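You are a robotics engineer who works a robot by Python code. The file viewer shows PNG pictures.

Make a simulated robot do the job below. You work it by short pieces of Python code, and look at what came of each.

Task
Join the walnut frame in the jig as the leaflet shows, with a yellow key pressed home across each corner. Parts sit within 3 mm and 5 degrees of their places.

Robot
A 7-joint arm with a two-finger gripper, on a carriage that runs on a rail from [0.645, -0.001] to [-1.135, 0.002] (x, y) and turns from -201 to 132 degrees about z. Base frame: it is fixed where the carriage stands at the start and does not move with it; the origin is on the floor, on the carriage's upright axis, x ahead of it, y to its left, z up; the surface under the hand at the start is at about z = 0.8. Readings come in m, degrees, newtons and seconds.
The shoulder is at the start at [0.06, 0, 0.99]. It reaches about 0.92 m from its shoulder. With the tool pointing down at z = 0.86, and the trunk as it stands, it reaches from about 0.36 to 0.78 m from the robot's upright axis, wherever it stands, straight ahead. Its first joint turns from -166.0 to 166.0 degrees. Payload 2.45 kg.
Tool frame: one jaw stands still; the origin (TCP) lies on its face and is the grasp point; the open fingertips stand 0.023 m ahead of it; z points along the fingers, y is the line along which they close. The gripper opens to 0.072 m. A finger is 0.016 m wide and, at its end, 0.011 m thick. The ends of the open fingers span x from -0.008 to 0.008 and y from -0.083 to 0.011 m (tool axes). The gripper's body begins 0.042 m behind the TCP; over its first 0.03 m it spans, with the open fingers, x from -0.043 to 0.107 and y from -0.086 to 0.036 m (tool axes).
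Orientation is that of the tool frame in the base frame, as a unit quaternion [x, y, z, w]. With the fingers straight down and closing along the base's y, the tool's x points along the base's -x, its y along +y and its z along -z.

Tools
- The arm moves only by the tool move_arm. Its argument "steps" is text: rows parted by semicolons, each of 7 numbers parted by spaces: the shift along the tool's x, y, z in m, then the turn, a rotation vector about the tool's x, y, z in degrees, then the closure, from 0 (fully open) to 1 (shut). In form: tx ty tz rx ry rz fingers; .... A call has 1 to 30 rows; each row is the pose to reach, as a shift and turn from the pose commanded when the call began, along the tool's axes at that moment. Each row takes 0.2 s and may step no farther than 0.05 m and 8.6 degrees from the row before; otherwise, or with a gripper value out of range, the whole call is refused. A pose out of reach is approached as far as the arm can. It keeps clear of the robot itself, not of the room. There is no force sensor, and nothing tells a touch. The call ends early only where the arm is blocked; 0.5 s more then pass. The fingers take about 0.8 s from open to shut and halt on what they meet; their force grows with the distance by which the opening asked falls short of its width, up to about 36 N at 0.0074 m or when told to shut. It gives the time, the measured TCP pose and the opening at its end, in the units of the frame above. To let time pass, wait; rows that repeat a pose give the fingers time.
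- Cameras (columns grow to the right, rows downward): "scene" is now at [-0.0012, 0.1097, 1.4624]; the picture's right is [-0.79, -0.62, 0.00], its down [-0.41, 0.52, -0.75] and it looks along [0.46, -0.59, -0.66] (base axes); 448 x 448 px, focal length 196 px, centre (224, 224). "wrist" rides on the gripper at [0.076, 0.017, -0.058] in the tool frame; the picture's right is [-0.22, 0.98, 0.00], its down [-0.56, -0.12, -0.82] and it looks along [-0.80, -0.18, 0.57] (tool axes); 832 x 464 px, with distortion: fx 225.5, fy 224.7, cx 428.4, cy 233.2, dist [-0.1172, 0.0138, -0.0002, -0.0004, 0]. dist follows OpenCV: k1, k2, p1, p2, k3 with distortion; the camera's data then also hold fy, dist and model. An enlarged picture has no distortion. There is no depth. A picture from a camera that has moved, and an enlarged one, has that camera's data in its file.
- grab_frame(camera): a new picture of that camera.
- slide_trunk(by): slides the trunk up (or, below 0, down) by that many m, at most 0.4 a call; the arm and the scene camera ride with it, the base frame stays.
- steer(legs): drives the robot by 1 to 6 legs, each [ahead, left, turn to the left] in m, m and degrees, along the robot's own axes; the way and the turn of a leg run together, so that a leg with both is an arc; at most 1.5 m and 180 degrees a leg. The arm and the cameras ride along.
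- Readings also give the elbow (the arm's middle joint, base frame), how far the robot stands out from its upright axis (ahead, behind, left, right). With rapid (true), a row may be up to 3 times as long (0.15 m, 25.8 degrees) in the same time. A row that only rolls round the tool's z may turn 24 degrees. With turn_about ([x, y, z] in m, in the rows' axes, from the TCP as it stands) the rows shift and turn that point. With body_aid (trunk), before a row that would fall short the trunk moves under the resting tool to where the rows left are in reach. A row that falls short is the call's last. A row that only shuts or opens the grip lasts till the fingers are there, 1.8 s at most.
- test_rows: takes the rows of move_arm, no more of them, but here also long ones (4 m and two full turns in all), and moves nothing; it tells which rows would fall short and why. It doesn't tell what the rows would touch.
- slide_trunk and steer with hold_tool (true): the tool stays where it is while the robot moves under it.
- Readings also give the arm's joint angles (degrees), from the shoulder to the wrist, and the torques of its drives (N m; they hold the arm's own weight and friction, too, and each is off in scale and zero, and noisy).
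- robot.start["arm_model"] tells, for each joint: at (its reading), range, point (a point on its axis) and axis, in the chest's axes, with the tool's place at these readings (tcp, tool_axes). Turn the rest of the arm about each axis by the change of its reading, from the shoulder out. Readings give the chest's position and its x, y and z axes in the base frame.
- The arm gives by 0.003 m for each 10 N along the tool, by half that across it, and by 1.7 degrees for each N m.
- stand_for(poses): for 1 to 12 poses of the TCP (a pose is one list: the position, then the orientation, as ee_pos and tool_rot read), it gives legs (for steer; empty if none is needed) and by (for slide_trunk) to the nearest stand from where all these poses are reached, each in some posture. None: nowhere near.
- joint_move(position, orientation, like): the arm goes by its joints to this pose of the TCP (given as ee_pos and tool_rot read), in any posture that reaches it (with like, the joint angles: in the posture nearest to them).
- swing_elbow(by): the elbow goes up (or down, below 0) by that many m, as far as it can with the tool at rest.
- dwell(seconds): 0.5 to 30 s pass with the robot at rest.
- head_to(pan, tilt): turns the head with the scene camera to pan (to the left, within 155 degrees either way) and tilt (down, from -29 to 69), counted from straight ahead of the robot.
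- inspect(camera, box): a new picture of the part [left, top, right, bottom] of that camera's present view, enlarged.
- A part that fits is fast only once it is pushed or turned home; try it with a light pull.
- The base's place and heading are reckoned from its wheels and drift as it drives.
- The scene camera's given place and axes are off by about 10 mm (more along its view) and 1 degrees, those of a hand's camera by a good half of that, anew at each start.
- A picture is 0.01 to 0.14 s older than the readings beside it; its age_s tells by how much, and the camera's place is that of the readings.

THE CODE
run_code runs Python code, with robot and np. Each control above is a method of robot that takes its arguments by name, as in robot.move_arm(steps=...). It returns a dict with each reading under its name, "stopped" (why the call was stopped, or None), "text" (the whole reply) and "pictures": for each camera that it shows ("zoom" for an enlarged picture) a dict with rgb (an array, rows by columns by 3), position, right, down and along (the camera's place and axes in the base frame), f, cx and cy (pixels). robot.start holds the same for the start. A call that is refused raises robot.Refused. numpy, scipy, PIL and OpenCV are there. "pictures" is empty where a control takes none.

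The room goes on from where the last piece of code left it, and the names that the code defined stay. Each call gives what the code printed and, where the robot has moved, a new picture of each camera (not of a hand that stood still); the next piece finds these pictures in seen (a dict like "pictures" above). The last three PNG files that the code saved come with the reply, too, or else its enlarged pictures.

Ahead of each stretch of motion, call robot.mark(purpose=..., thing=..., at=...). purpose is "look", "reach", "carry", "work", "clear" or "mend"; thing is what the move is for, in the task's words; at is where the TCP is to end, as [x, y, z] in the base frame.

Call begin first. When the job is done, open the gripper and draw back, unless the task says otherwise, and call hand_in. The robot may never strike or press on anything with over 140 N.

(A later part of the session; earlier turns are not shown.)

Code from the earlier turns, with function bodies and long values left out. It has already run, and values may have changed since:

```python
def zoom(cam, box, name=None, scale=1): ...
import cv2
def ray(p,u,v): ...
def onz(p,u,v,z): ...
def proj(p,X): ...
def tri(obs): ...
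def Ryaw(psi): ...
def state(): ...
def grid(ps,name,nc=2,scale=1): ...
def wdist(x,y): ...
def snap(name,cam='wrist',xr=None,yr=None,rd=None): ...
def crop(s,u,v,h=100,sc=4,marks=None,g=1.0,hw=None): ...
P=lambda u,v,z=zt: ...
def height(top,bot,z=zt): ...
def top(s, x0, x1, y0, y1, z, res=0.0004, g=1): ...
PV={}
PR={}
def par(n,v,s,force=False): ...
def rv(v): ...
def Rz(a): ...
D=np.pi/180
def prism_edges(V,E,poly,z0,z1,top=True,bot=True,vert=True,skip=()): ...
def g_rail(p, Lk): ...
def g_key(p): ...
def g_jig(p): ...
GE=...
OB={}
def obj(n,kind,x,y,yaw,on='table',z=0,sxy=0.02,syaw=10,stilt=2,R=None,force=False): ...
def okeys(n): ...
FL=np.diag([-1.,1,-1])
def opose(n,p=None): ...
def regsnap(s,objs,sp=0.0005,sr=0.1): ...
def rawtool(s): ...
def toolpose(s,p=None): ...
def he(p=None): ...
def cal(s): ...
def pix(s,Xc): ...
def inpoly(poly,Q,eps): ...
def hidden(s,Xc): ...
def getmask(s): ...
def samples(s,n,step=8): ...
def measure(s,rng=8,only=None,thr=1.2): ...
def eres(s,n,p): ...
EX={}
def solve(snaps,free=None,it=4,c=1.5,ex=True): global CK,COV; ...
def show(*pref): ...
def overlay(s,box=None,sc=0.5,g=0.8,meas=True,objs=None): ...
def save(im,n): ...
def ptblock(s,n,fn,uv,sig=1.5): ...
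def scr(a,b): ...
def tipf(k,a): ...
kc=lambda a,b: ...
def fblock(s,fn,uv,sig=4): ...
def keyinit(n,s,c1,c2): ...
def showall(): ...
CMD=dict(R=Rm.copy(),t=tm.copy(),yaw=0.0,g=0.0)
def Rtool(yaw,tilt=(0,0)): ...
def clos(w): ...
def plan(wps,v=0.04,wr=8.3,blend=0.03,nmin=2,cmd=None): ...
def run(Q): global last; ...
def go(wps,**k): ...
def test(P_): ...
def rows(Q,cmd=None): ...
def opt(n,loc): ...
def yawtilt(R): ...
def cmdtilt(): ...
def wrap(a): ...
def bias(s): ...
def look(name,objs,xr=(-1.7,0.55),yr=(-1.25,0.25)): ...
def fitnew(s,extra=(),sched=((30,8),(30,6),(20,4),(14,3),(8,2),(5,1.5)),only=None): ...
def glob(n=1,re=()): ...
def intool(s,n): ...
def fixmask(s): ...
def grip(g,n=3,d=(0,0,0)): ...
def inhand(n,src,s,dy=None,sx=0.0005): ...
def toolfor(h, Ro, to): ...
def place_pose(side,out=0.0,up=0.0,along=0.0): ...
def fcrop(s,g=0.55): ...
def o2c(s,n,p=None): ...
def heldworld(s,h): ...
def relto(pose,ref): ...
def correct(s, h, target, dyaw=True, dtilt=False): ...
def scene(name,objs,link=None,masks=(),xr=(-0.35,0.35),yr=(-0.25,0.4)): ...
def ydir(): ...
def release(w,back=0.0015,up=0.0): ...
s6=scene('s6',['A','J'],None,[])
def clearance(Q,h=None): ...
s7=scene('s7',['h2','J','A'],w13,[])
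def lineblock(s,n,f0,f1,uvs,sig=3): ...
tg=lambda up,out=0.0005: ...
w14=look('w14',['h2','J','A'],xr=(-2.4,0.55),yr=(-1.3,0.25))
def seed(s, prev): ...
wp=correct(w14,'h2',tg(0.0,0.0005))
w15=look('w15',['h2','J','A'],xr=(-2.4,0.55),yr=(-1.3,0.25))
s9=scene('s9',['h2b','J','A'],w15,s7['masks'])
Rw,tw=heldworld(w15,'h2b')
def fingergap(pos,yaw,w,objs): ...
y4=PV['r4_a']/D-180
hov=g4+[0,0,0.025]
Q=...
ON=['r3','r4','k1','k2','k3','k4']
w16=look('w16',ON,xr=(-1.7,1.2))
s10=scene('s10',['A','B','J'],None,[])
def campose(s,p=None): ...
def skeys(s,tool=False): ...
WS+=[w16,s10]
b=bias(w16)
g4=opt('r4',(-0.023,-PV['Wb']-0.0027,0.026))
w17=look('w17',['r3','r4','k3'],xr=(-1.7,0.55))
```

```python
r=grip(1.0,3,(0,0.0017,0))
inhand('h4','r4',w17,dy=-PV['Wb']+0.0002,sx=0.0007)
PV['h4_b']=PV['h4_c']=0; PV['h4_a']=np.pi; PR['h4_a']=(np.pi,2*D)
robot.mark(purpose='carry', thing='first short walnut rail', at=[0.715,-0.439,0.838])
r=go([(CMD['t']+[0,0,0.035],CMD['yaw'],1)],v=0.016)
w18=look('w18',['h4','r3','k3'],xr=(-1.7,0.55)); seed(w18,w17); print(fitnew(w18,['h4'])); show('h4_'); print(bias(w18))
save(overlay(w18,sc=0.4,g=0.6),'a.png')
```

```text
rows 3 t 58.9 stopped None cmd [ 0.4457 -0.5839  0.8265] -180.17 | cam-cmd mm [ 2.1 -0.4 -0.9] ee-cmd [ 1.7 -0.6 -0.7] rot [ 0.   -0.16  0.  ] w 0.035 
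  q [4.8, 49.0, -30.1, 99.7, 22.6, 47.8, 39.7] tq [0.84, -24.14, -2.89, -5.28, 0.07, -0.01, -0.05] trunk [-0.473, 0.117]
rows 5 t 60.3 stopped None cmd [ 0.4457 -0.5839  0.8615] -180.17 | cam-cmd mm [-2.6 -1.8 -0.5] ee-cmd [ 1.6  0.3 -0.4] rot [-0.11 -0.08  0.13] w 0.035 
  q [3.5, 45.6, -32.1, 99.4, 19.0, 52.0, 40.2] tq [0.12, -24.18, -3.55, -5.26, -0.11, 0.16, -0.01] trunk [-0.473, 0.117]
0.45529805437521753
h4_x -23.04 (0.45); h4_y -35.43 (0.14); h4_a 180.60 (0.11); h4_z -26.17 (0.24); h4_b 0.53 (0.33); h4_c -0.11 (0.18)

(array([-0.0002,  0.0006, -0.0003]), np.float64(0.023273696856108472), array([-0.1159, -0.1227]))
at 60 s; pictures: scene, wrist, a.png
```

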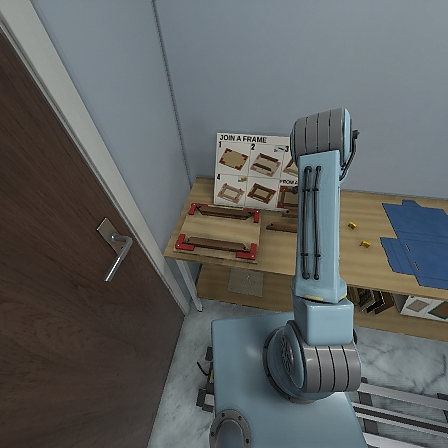

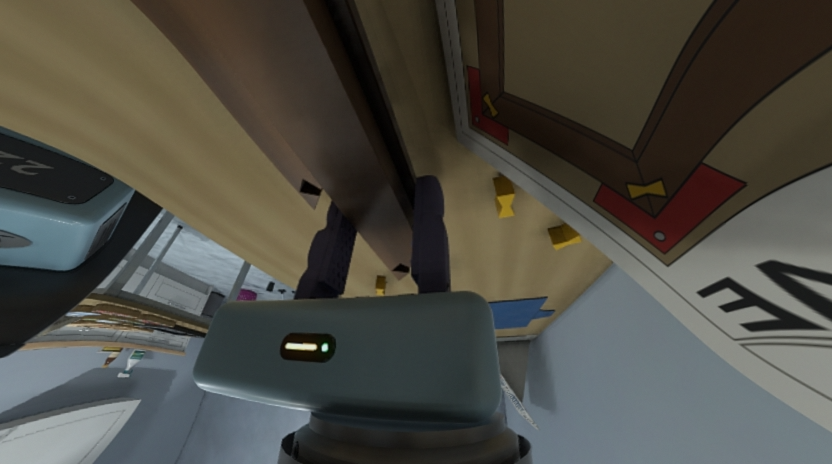

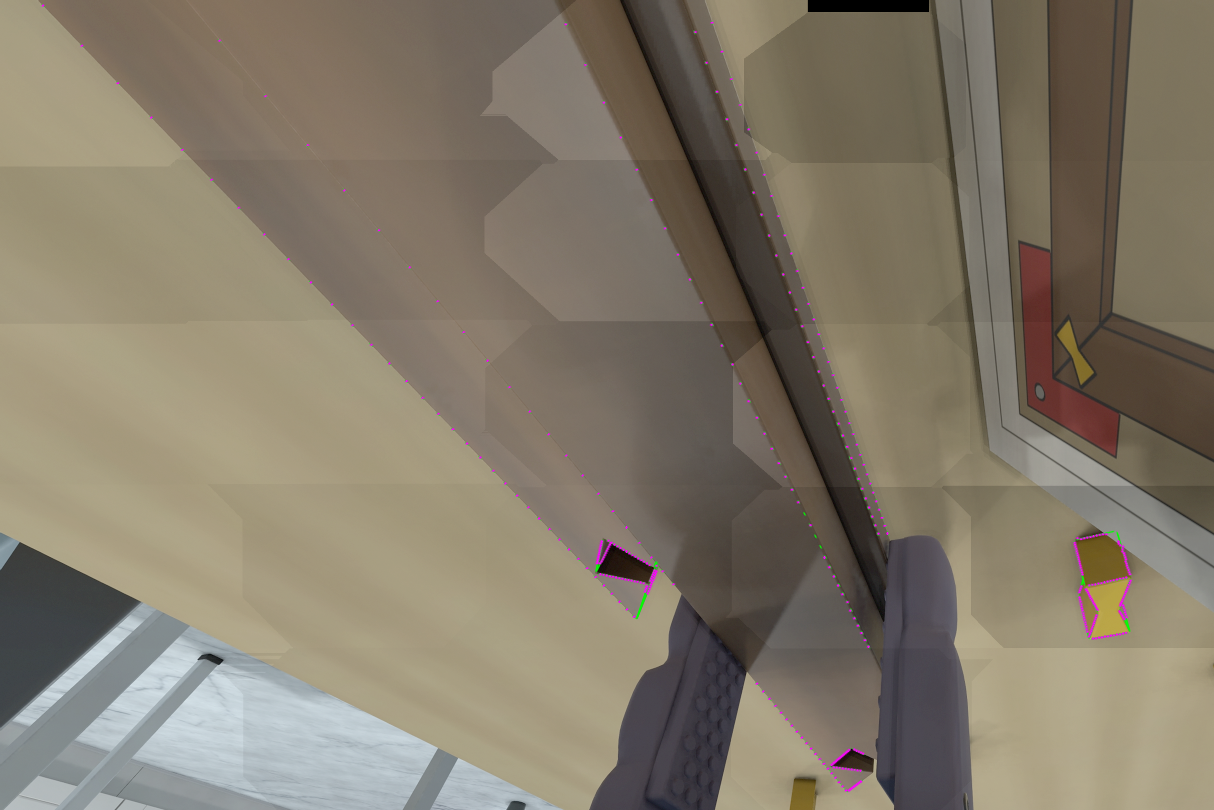

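```python
WS+=[w18]
R_,t_=toolfor('h4',*place_pose('mx',0.004,0.014,-0.0002)); y_,tl_=yawtilt(R_); print(t_,y_,tl_)
wps=[((0.49,-0.555,0.885),-170,1),((0.62,-0.50,0.888),-120,1),(t_+[-0.003,0,0.028],y_,1),(t_,y_,1)]
Q=plan(wps,v=0.034,wr=8.3,blend=0.016); print(len(Q),clearance(Q,'h4')); print(Q[:,:4])
print(robot.test_rows(steps=rows(Q[:30]))['text'])
r=run(Q)
w19=look('w19',['h4','J','A','B','r3'],xr=(-2.0,1.6),yr=(-1.3,0.25)); print(fitnew(w19,['h4'])); print(bias(w19)); show('h4_','w19_')
print(relto(heldworld(w19,'h4'),place_pose('mx')))
s11=scene('s11',['h4','J','A','B'],w19,[])
save(overlay(w19,sc=0.38,g=0.6),'a.png'); save(overlay(s11,[80,60,780,560],sc=2,g=0.7),'b.png')
```

```text
[ 0.7107 -0.4851  0.8521] -90.7597276894066 [0.1199 0.5318]
14 [('leaflet 0.048', 'xmax 0.748', 'zmin 0.894'), ('leaflet 0.044', 'xmax 0.712', 'zmin 0.826')]
[[   0.4559   -0.5772    0.8669 -177.8275]
 [   0.4789   -0.5623    0.8791 -172.5416]
 [   0.5032   -0.5494    0.8853 -164.9208]
 [   0.5244   -0.5405    0.8858 -156.7842]
 [   0.5455   -0.5315    0.8863 -148.6476]
 [   0.5667   -0.5226    0.8868 -140.5109]
 [   0.5878   -0.5136    0.8873 -132.3743]
 [   0.609    -0.5047    0.8877 -124.2377]
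 [   0.6317   -0.498     0.8869 -116.1011]
 [   0.6561   -0.4939    0.8847 -107.9645]
 [   0.6805   -0.4897    0.8825  -99.8278]
 [   0.7051   -0.4856    0.8778  -91.7105]
 [   0.71     -0.4851    0.8587  -90.7618]
 [   0.7107   -0.4851    0.8521  -90.7597]]
every row is in reach
rows 14 t 63.5 stopped None cmd [ 0.7107 -0.4851  0.8521] -90.76 | cam-cmd mm [ 0.8 -0.2 -0.4] ee-cmd [0.9 0.3 0.3] rot [ 0.07 -0.22 -0.13] w 0.035 
  q [-13.9, 36.2, -8.8, 114.6, 1.7, 34.7, 5.0] tq [0.33, -20.67, -0.69, -4.82, 0.03, -0.08, 0.04] trunk [-0.473, 0.117]
0.38510653573283943
(array([ 0.0007, -0.0001, -0.0001]), np.float64(0.03324048123732837), array([ 0.09  , -0.2182]))
h4_x -23.17 (0.45); h4_y -35.37 (0.14); h4_a 180.58 (0.11); h4_z -26.11 (0.24); h4_b 0.54 (0.33); h4_c -0.10 (0.17)
w19_t0 -0.09 (0.06); w19_r0 0.02 (0.08); w19_t1 0.15 (0.05); w19_r1 -0.00 (0.01); w19_t2 0.36 (0.07); w19_r2 0.16 (0.01)

(array([-0.18,  2.95, 13.51]), array([-0.76,  0.02,  0.01]))
at 63 s; pictures: scene, wrist, a.png, b.png
```

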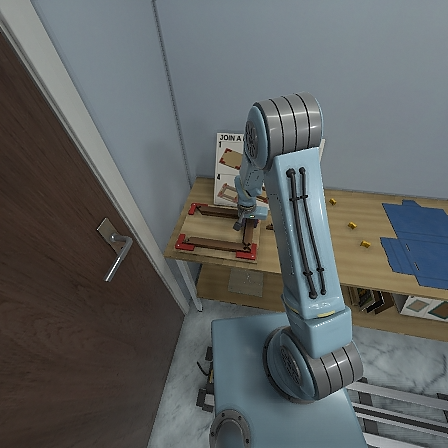

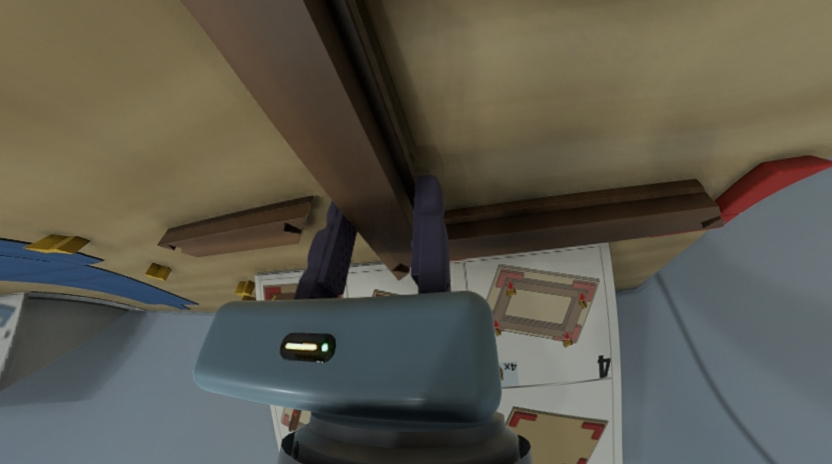

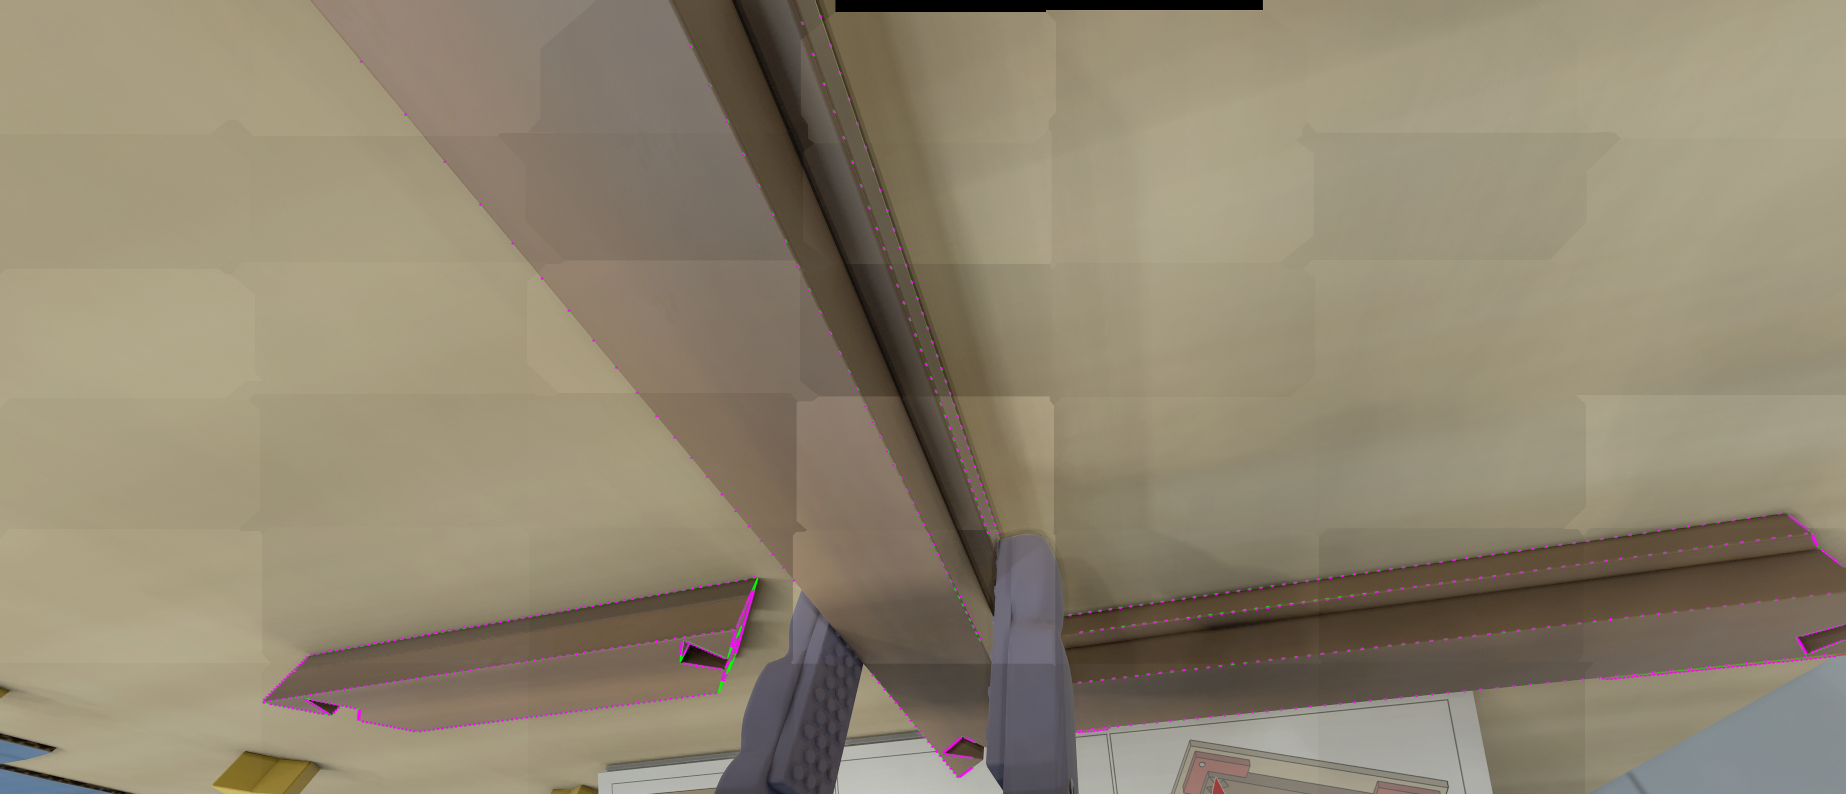

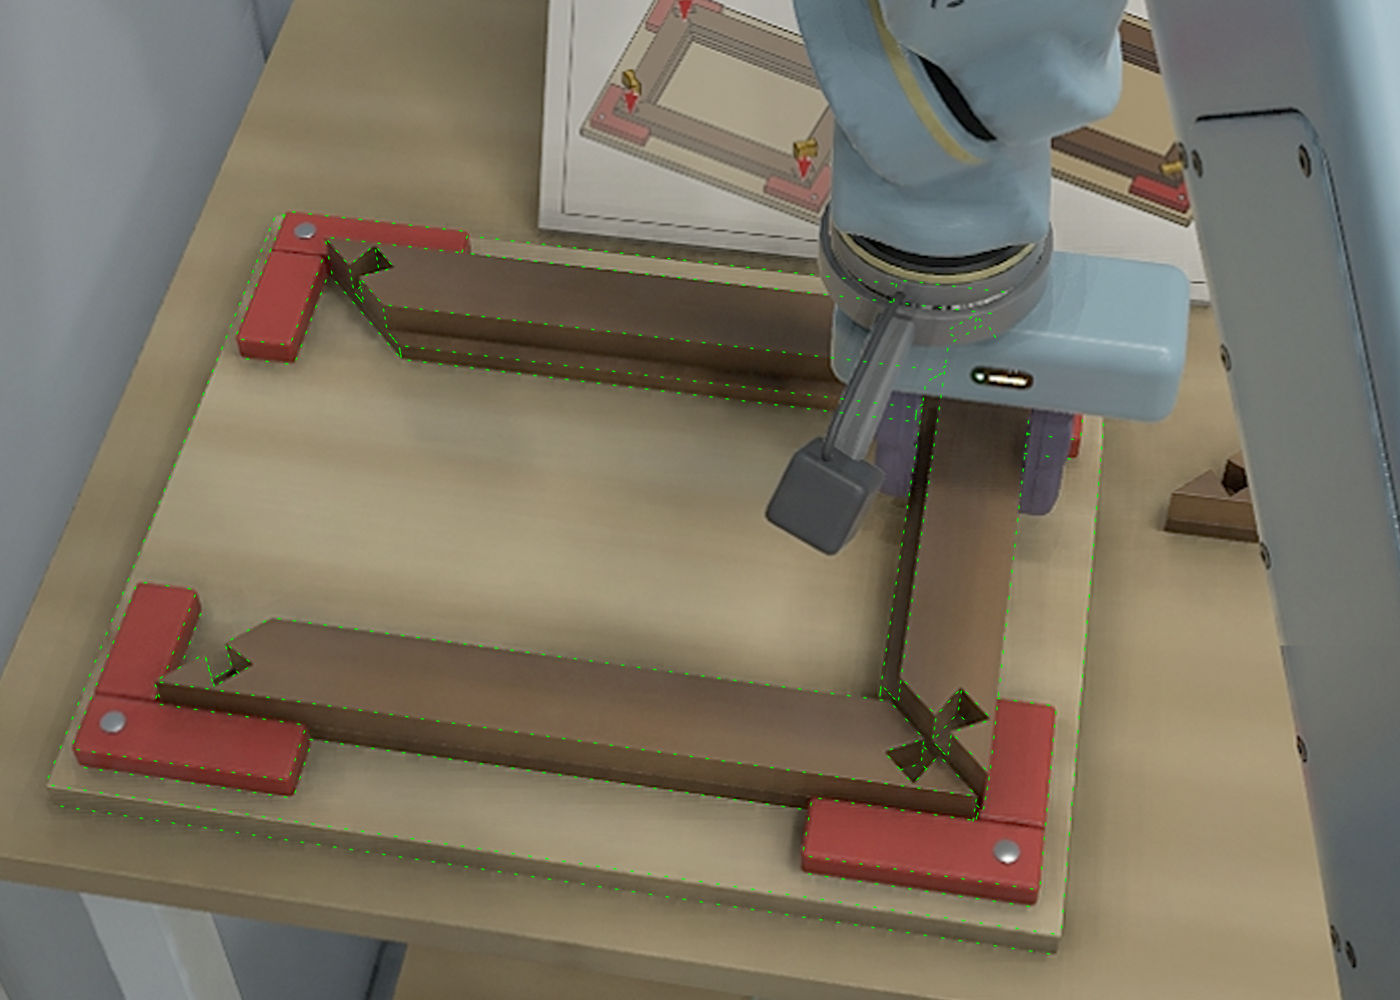

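```python
s11['masks']=[[(470,60),(823,60),(823,560),(700,400),(680,275),(620,270),(615,322),(590,322),(590,265),(540,262),(535,315),(500,342),(458,322),(490,265),(485,180)]]; s11.pop('mask',None); measure(s11,4)
WS+=[w19,s11]; print(glob(2,[w19,s11])); show('h4_')
def framerep(names=('A','B','C','Dd')):
    for n,side in zip(names,('near','far','mx','px')):
        if n in OB: print(n,side,*relto(opose(n),place_pose(side)))
framerep(); print(relto(heldworld(w19,'h4'),place_pose('mx')))
wa=correct(w19,'h4',place_pose('mx',0.0005,0.0128,-0.0002)); wb=correct(w19,'h4',place_pose('mx',0.0005,0.009,-0.0002))
# take out half of the roll
tl=np.array([0,0.4]); sh=np.array([0.023*0.4*D,0,0])
wa=(wa[0]+sh,wa[1],1,tl); wb=(wb[0]+sh,wb[1],1,tl); print(wa,wb)
Q=np.array([np.r_[(CMD['t']+wa[0])/2,wa[1],1,tl/2],np.r_[wa[0],wa[1],1,tl],np.r_[wa[0],wa[1],1,tl],np.r_[(wa[0]+wb[0])/2,wa[1],1,tl],np.r_[wb[0],wa[1],1,tl]])
r=run(Q)
def moved(old,new,sxy=0.001,syaw=0.4):
    o=OB[old]; obj(new,o['kind'],PV[old+'_x'],PV[old+'_y'],PV[old+'_a']/D,on=o['on'],z=PV.get(old+'_z',0),sxy=sxy,syaw=syaw,stilt=0.5,force=True)
    for k in('_b','_c'):
        if old+k in PV: PV[new+k]=PV[old+k]; PR[new+k]=(PV[old+k],0.5*D)
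moved('A','A1'); moved('B','B1')
w20=look('w20',['h4','J','A1','B1','r3'],xr=(-2.0,1.9),yr=(-1.3,0.25)); seed(w20,w19); print(fitnew(w20,['B1'],sched=((14,3),(8,2),(5,1.5))))
s12=scene('s12',['h4','J','A1','B1'],w20,[[(470,60),(823,60),(823,560),(700,400),(680,280),(620,275),(615,327),(590,327),(590,270),(540,267),(535,320),(500,347),(458,327),(485,265),(485,180)]]); measure(s12,4)
WS+=[w20,s12]; print(glob(2,[w20,s12])); framerep(('A1','B1')); print(relto(heldworld(w20,'h4'),place_pose('mx')),bias(w20))
save(overlay(s12,[470,380,630,520],sc=7,g=0.7),'b.png'); save(overlay(w20,sc=0.35,g=0.6),'a.png')
```

```text
0.30394092779754367
h4_x -23.32 (0.27); h4_y -35.36 (0.19); h4_a 180.53 (0.07); h4_z -25.94 (0.39); h4_b 0.49 (0.23); h4_c 0.00 (0.08)

A near [-0.4  -0.12  0.  ] [0.  0.  0.1]
B far [0.66 0.24 0.  ] [ 0.    0.   -0.04]
(array([-0.06,  2.68, 13.67]), array([-0.7 , -0.06, -0.07]))
(array([ 0.7131, -0.4852,  0.8512]), np.float64(-90.68824811359542), 1, array([0. , 0.4])) (array([ 0.7131, -0.4852,  0.8474]), np.float64(-90.68824811359542), 1, array([0. , 0.4]))
rows 5 t 64.8 stopped None cmd [ 0.7131 -0.4852  0.8474] -90.69 | cam-cmd mm [ 0.7 -1.3  0.7] ee-cmd [ 0.9 -0.1 -0.1] rot [-0.08 -0.1  -0.11] w 0.035 
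  q [-14.6, 36.9, -9.2, 114.3, 1.6, 34.3, 5.8] tq [0.14, -21.43, -0.57, -5.04, -0.03, -0.01, -0.05] trunk [-0.473, 0.117]
0.4625606229337395
0.31281711263421924
A1 near [-0.33 -0.07  0.  ] [0.   0.   0.04]
B1 far [0.53 0.54 0.  ] [0.   0.   0.02]
(array([-0.85,  0.52,  9.53]), array([-0.27,  0.08, -0.16])) (array([ 0.0008, -0.001 ,  0.0001]), np.float64(-0.15126052416388802), array([-0.0773, -0.1334]))
at 65 s; pictures: scene, wrist, b.png, a.png
```

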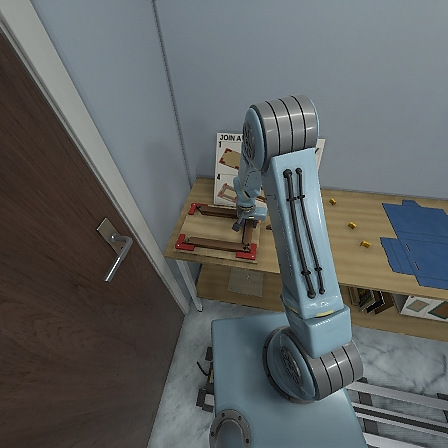

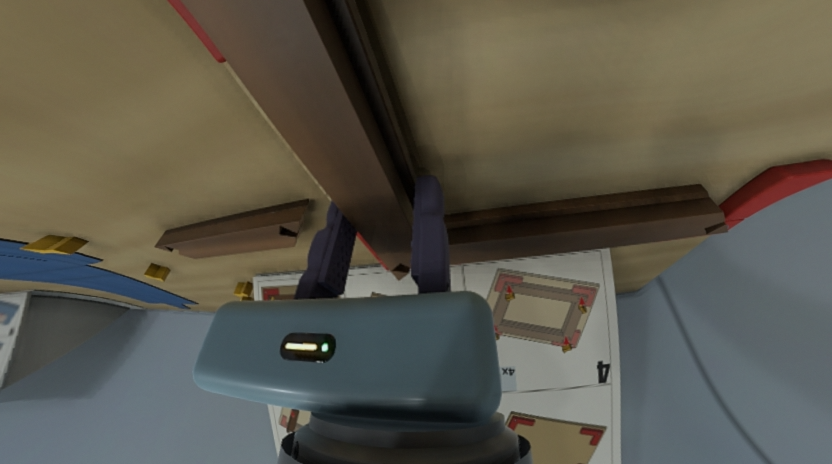

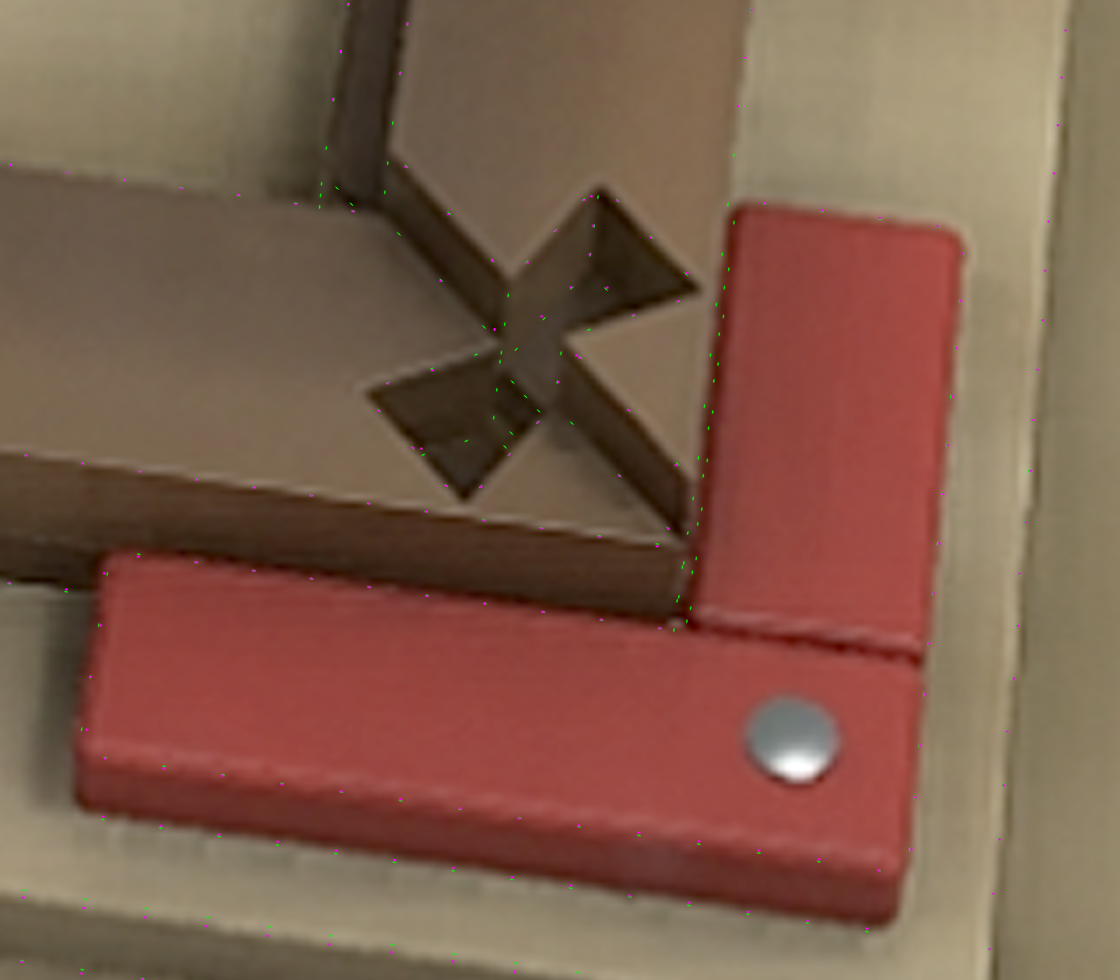

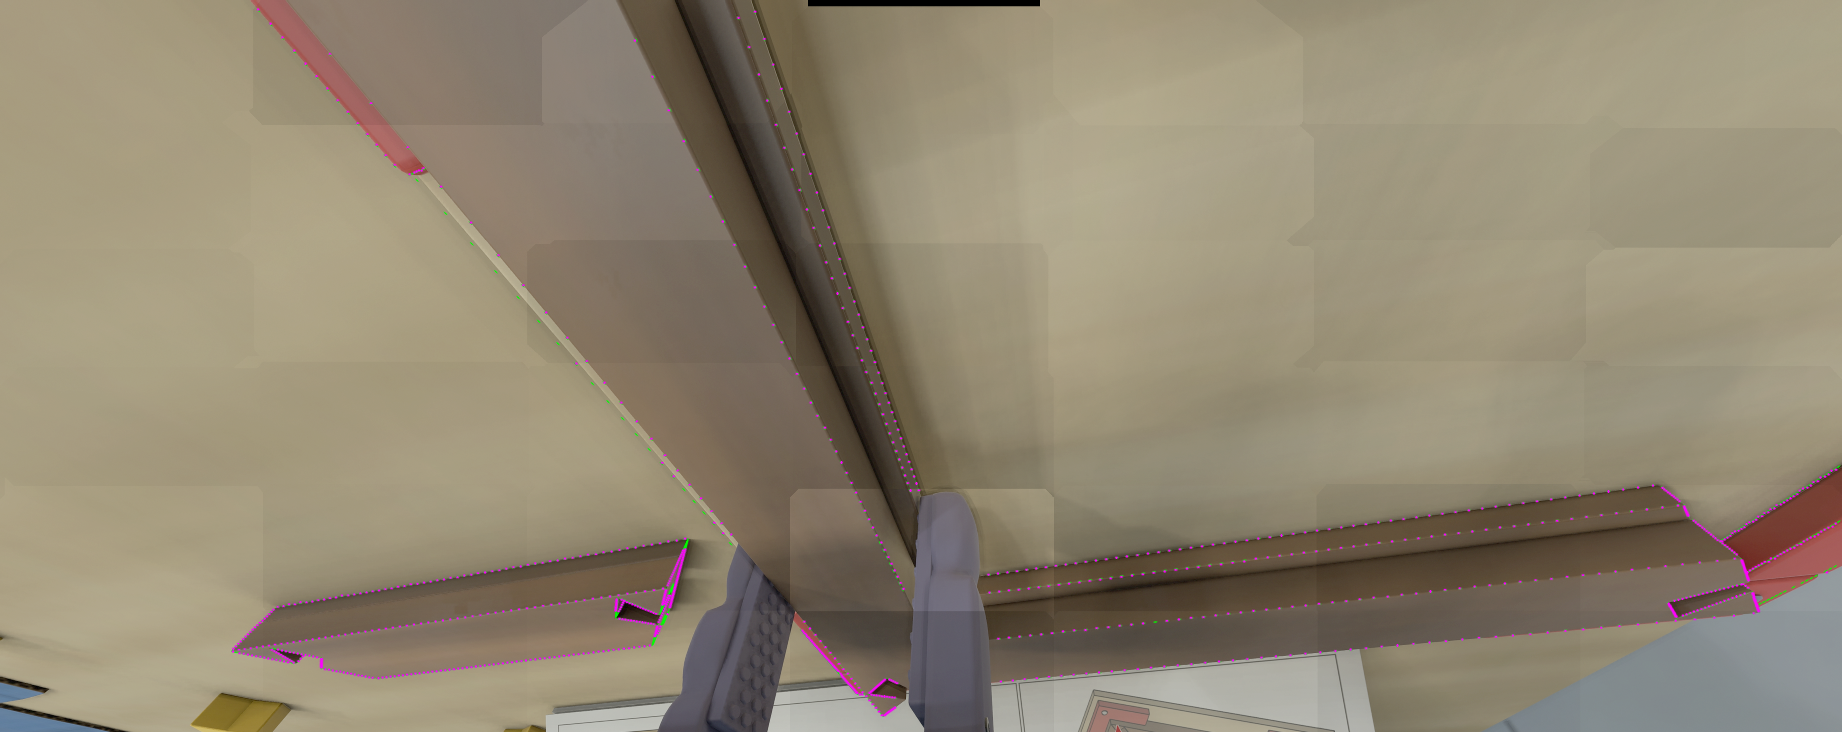

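```python
wp=correct(w20,'h4',place_pose('mx',0.0006,0.0001,-0.0003)); print(wp)
r=go([wp],v=0.005)
moved('A1','A2'); moved('B1','B2'); moved('h4','h4b',0.0003,0.3)
w21=look('w21',['h4b','J','A2','B2','r3'],xr=(-2.0,1.9),yr=(-1.3,0.25)); seed(w21,w20); print(fitnew(w21,['B2','h4b'],sched=((20,5),(14,3),(8,2),(5,1.5))))
s13=scene('s13',['h4b','J','A2','B2'],w21,[[(470,60),(823,60),(823,560),(700,400),(680,290),(620,285),(615,337),(590,337),(590,280),(540,277),(535,330),(500,357),(455,337),(482,265),(482,180)]]); measure(s13,4)
WS+=[w21,s13]; print(glob(2,[w21,s13])); framerep(('A2','B2')); print(relto(heldworld(w21,'h4b'),place_pose('mx')),bias(w21))
save(overlay(s13,[470,380,630,520],sc=7,g=0.7),'b.png'); save(overlay(w21,[2100,1600,3100,2090],sc=1.5,g=0.6),'a.png')
```

```text
(array([ 0.713 , -0.4846,  0.838 ]), np.float64(-90.52881448133836), 1.0, array([0. , 0.4]))
rows 4 t 65.9 stopped None cmd [ 0.713  -0.4846  0.838 ] -90.53 | cam-cmd mm [ 1.  -1.1  1. ] ee-cmd [ 2.7 -0.8  0.7] rot [ 0.07 -0.09 -0.27] w 0.035 
  q [-14.3, 37.9, -8.8, 114.3, 2.2, 33.3, 5.7] tq [0.98, -19.8, -0.5, -4.34, -0.17, 0.02, 0.0] trunk [-0.473, 0.117]
0.48026138047677136
0.3187606930963686
A2 near [-0.02  0.48  0.  ] [ 0.    0.   -0.19]
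B2 far [0.27 0.63 0.  ] [0. 0. 0.]
(array([-0.13,  0.12,  0.91]), array([-0.05,  0.55, -0.08])) (array([ 0.0012, -0.0009,  0.001 ]), np.float64(-0.22946117313685477), array([ 0.1401, -0.1608]))
at 66 s; pictures: scene, wrist, b.png, a.png
```

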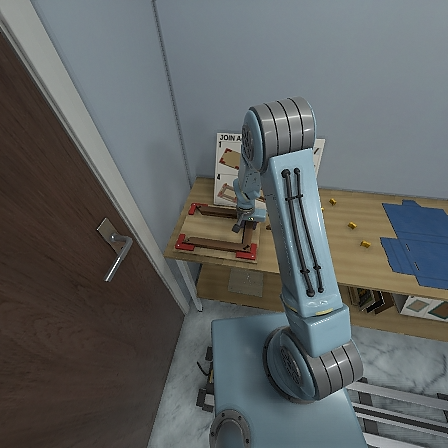

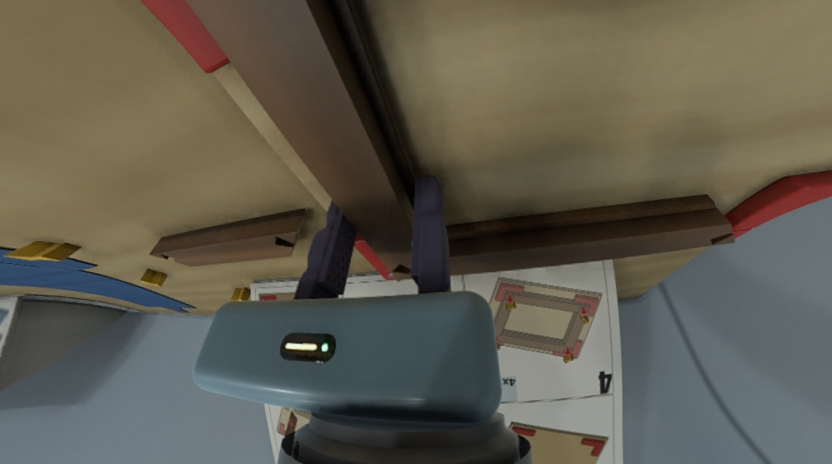

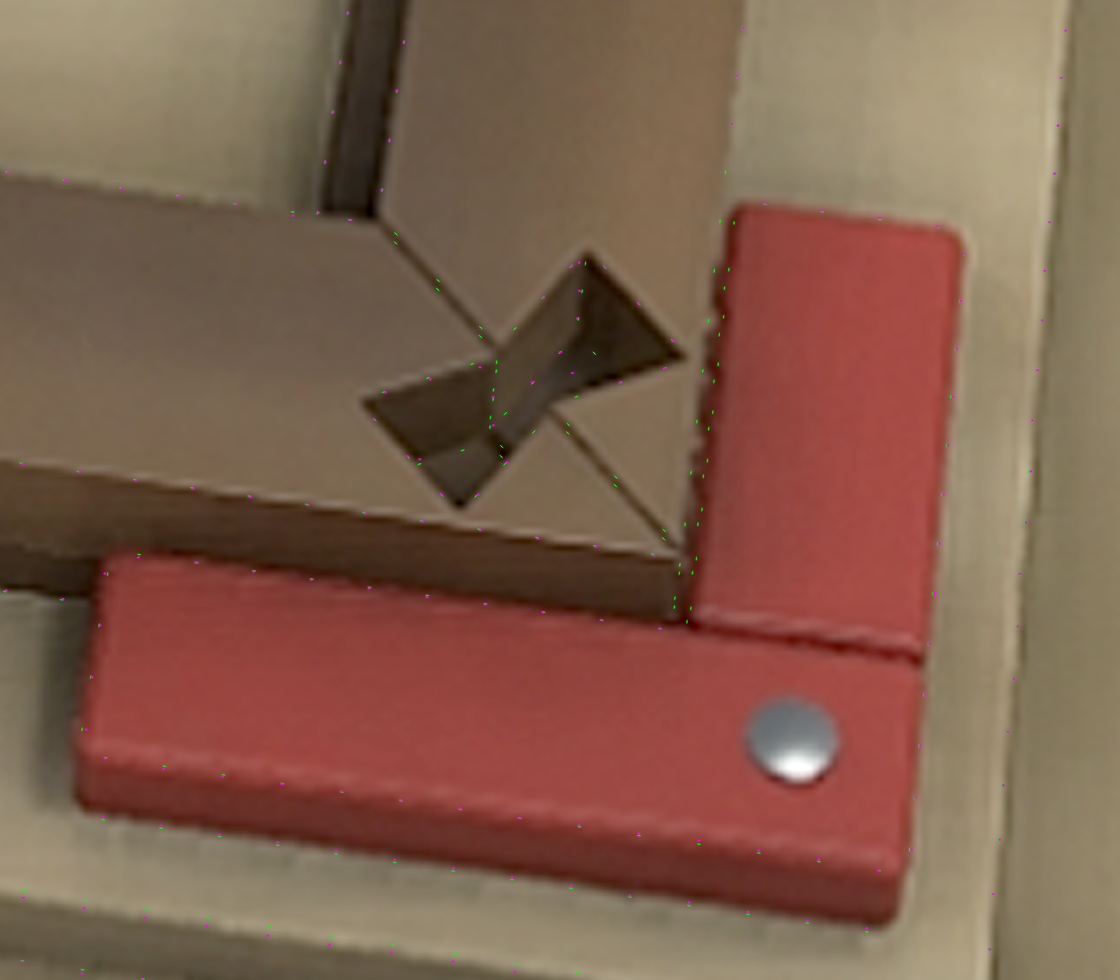

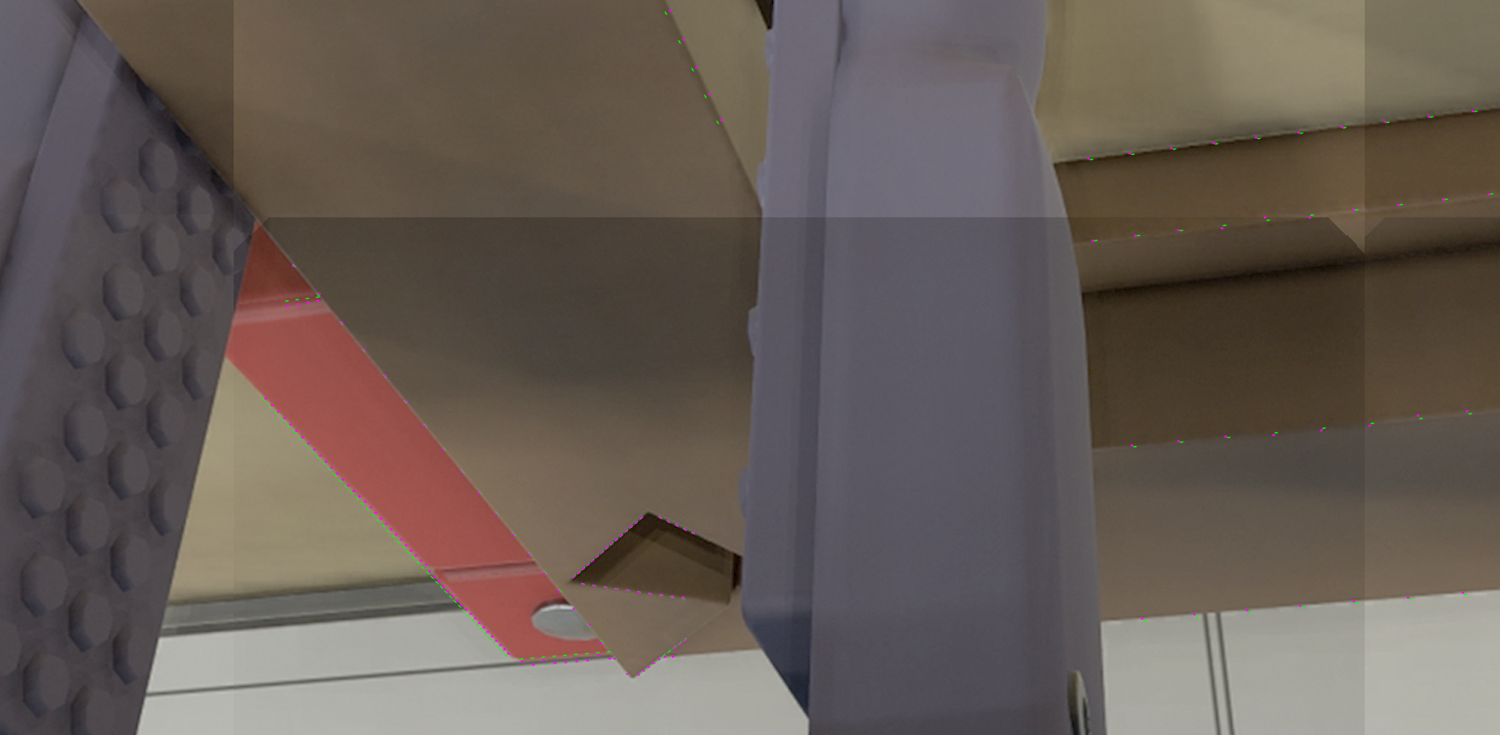

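```python
wp=correct(w21,'h4b',place_pose('mx',0.0008,0.0000,0.0000),dyaw=False); print(wp)
r=go([wp],v=0.005,nmin=2)
moved('A2','A3'); moved('B2','B3'); moved('h4b','h4c',0.0003,0.3)
w22=look('w22',['h4c','J','A3','B3','r3'],xr=(-2.0,1.9),yr=(-1.3,0.25)); seed(w22,w21); print(fitnew(w22,['B3','h4c'],sched=((20,5),(14,3),(8,2),(5,1.5))))
s14=scene('s14',['h4c','J','A3','B3'],w22,s13['masks']); measure(s14,4)
WS+=[w22,s14]; print(glob(2,[w22,s14])); framerep(('A3','B3')); print(relto(heldworld(w22,'h4c'),place_pose('mx')),bias(w22))
save(overlay(s14,[470,380,630,520],sc=7,g=0.7),'b.png'); save(overlay(w22,[2100,1600,3100,2090],sc=1.5,g=0.6),'a.png')
```

```text
(array([ 0.7124, -0.4845,  0.8371]), np.float64(-90.52881448133836), 1.0, array([0. , 0.4]))
rows 2 t 66.4 stopped None cmd [ 0.7124 -0.4845  0.8371] -90.53 | cam-cmd mm [ 1.1 -1.6  0.9] ee-cmd [ 3.2 -0.9  1.4] rot [ 0.3  -0.22 -0.2 ] w 0.035 
  q [-14.1, 37.9, -8.7, 114.3, 2.2, 33.4, 5.6] tq [1.59, -20.4, -1.27, -3.55, -0.22, -0.17, -0.04] trunk [-0.473, 0.117]
0.4530194665641949
0.32321684756837343
A3 near [0.01 0.47 0.  ] [ 0.   0.  -0.2]
B3 far [0.31 0.61 0.  ] [0. 0. 0.]
(array([-0.07,  0.16,  0.72]), array([ 0.04,  0.4 , -0.1 ])) (array([ 0.0018, -0.0011,  0.0016]), np.float64(-0.22292761037465425), array([ 0.3219, -0.2255]))
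at 66 s; pictures: scene, wrist, b.png, a.png
```

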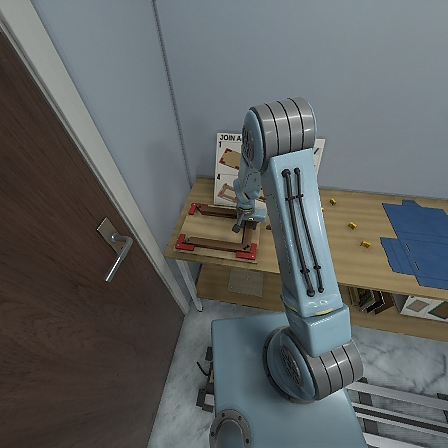

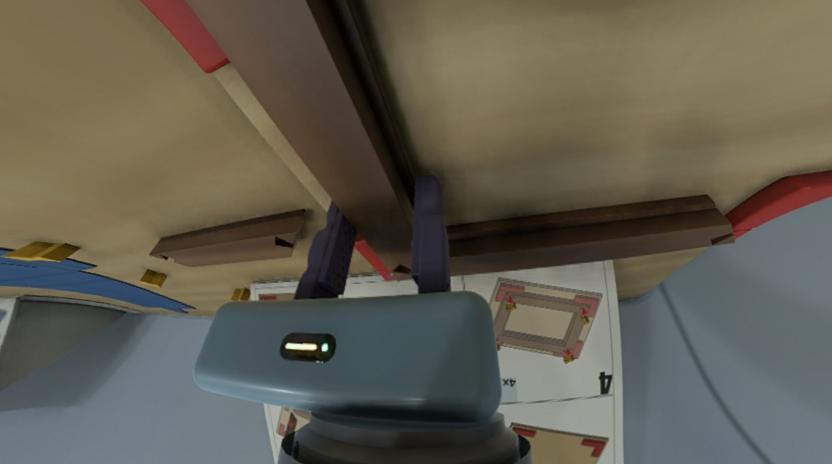

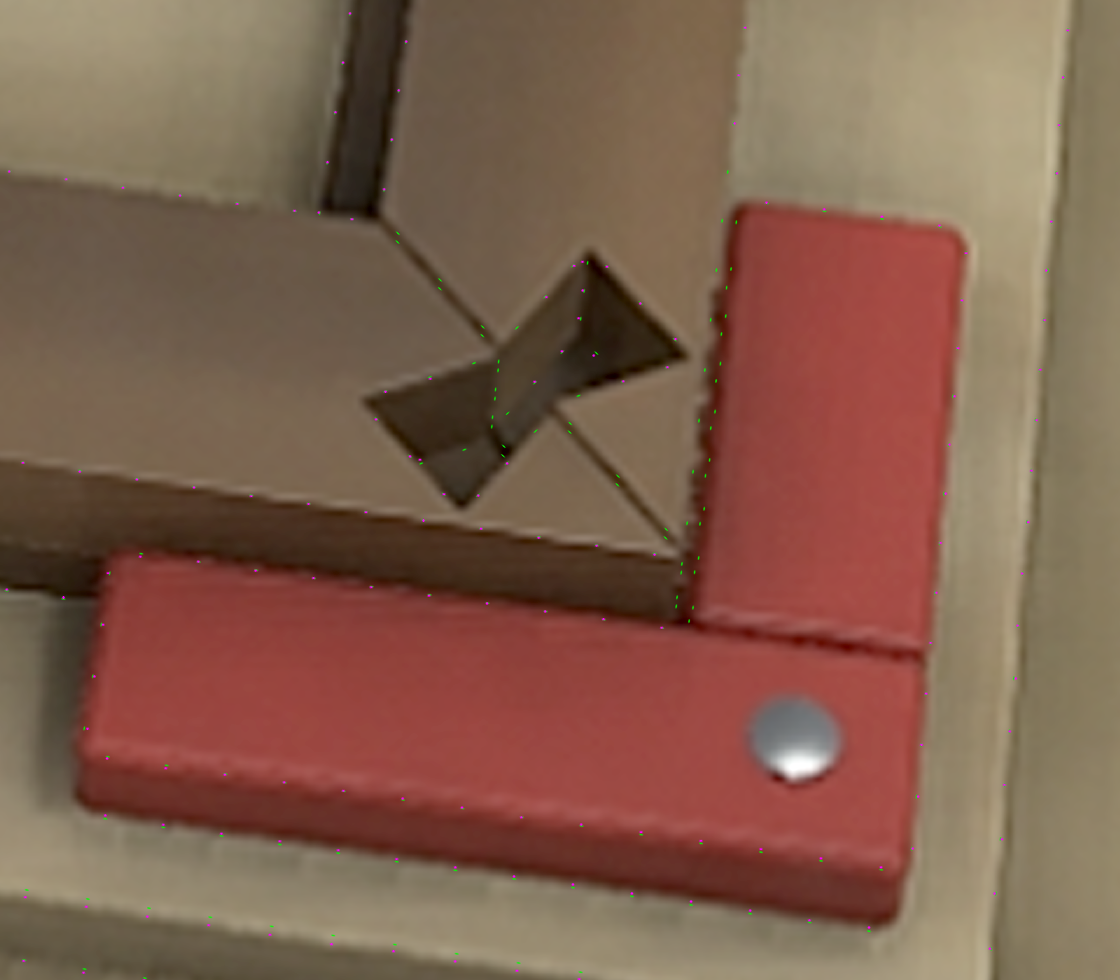

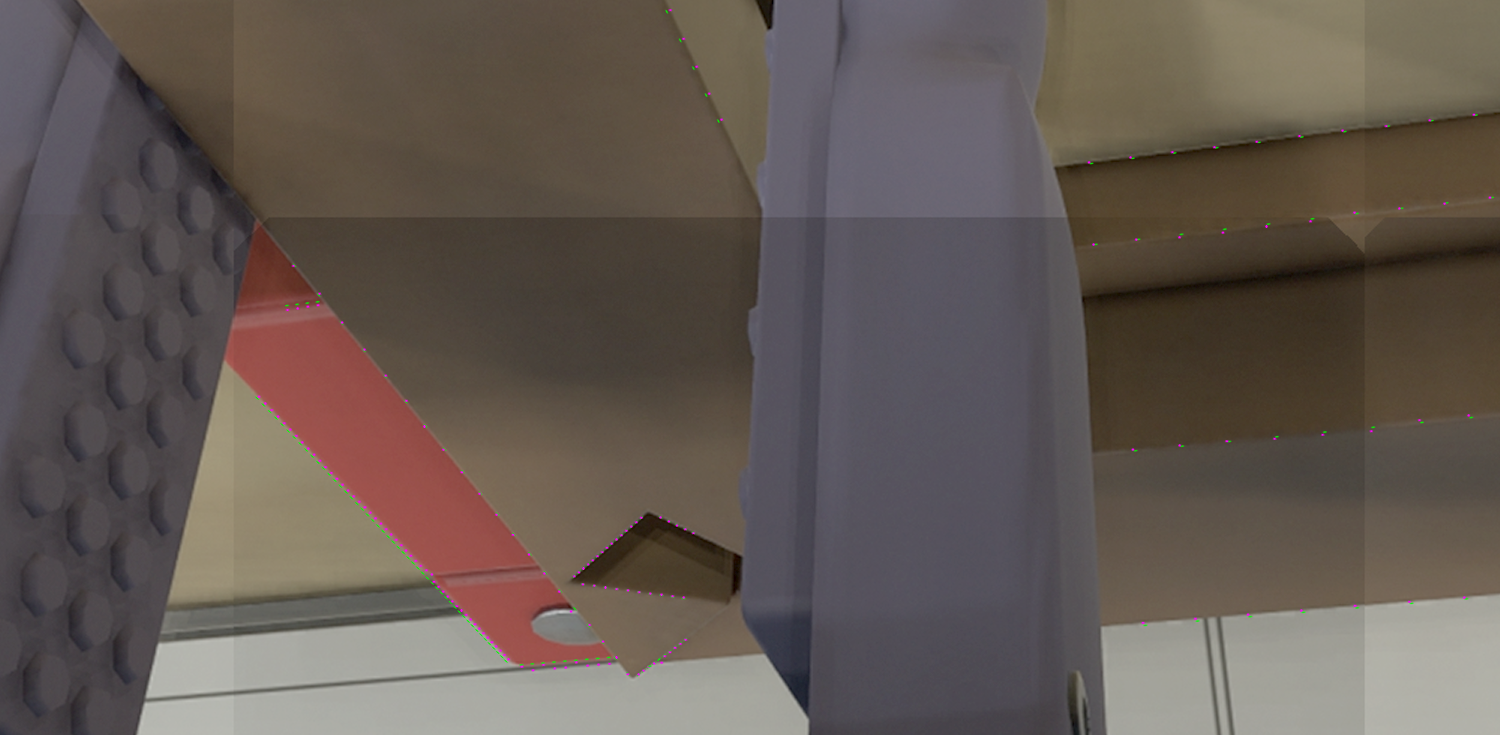

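```python
wp=(CMD['t']+[-0.0007,0,0.0005],CMD['yaw']+0.1,1,(0.2,0.4))
r=go([wp],v=0.005,nmin=2)
moved('A3','A4'); moved('B3','B4'); moved('h4c','h4d',0.0003,0.3)
w23=look('w23',['h4d','J','A4','B4','r3'],xr=(-2.0,1.9),yr=(-1.3,0.25)); seed(w23,w22); print(fitnew(w23,['B4','h4d'],sched=((20,5),(14,3),(8,2),(5,1.5))))
s15=scene('s15',['h4d','J','A4','B4'],w23,s13['masks']); measure(s15,4)
WS+=[w23,s15]; print(glob(2,[w23,s15])); framerep(('A4','B4')); print(relto(heldworld(w23,'h4d'),place_pose('mx')),bias(w23))
save(overlay(s15,[470,380,630,520],sc=7,g=0.7),'b.png')
```

```text
rows 2 t 66.9 stopped None cmd [ 0.7117 -0.4845  0.8376] -90.43 | cam-cmd mm [ 1.8 -1.4  1.5] ee-cmd [ 3.6 -0.6  0.6] rot [ 0.2  -0.44 -0.17] w 0.035 
  q [-13.7, 37.9, -8.3, 114.4, 2.4, 33.3, 5.2] tq [1.85, -19.73, -2.01, -2.97, -0.62, 0.16, -0.26] trunk [-0.473, 0.117]
0.4299340601427258
0.3258499916328925
A4 near [-0.    0.46  0.  ] [ 0.   0.  -0.2]
B4 far [0.33 0.63 0.  ] [ 0.    0.   -0.01]
(array([0.13, 0.5 , 0.37]), array([-0.11,  0.24,  0.04])) (array([ 0.0022, -0.0009,  0.0009]), np.float64(-0.13428077274318184), array([ 0.2442, -0.4717]))
at 67 s; pictures: scene, wrist, b.png
```

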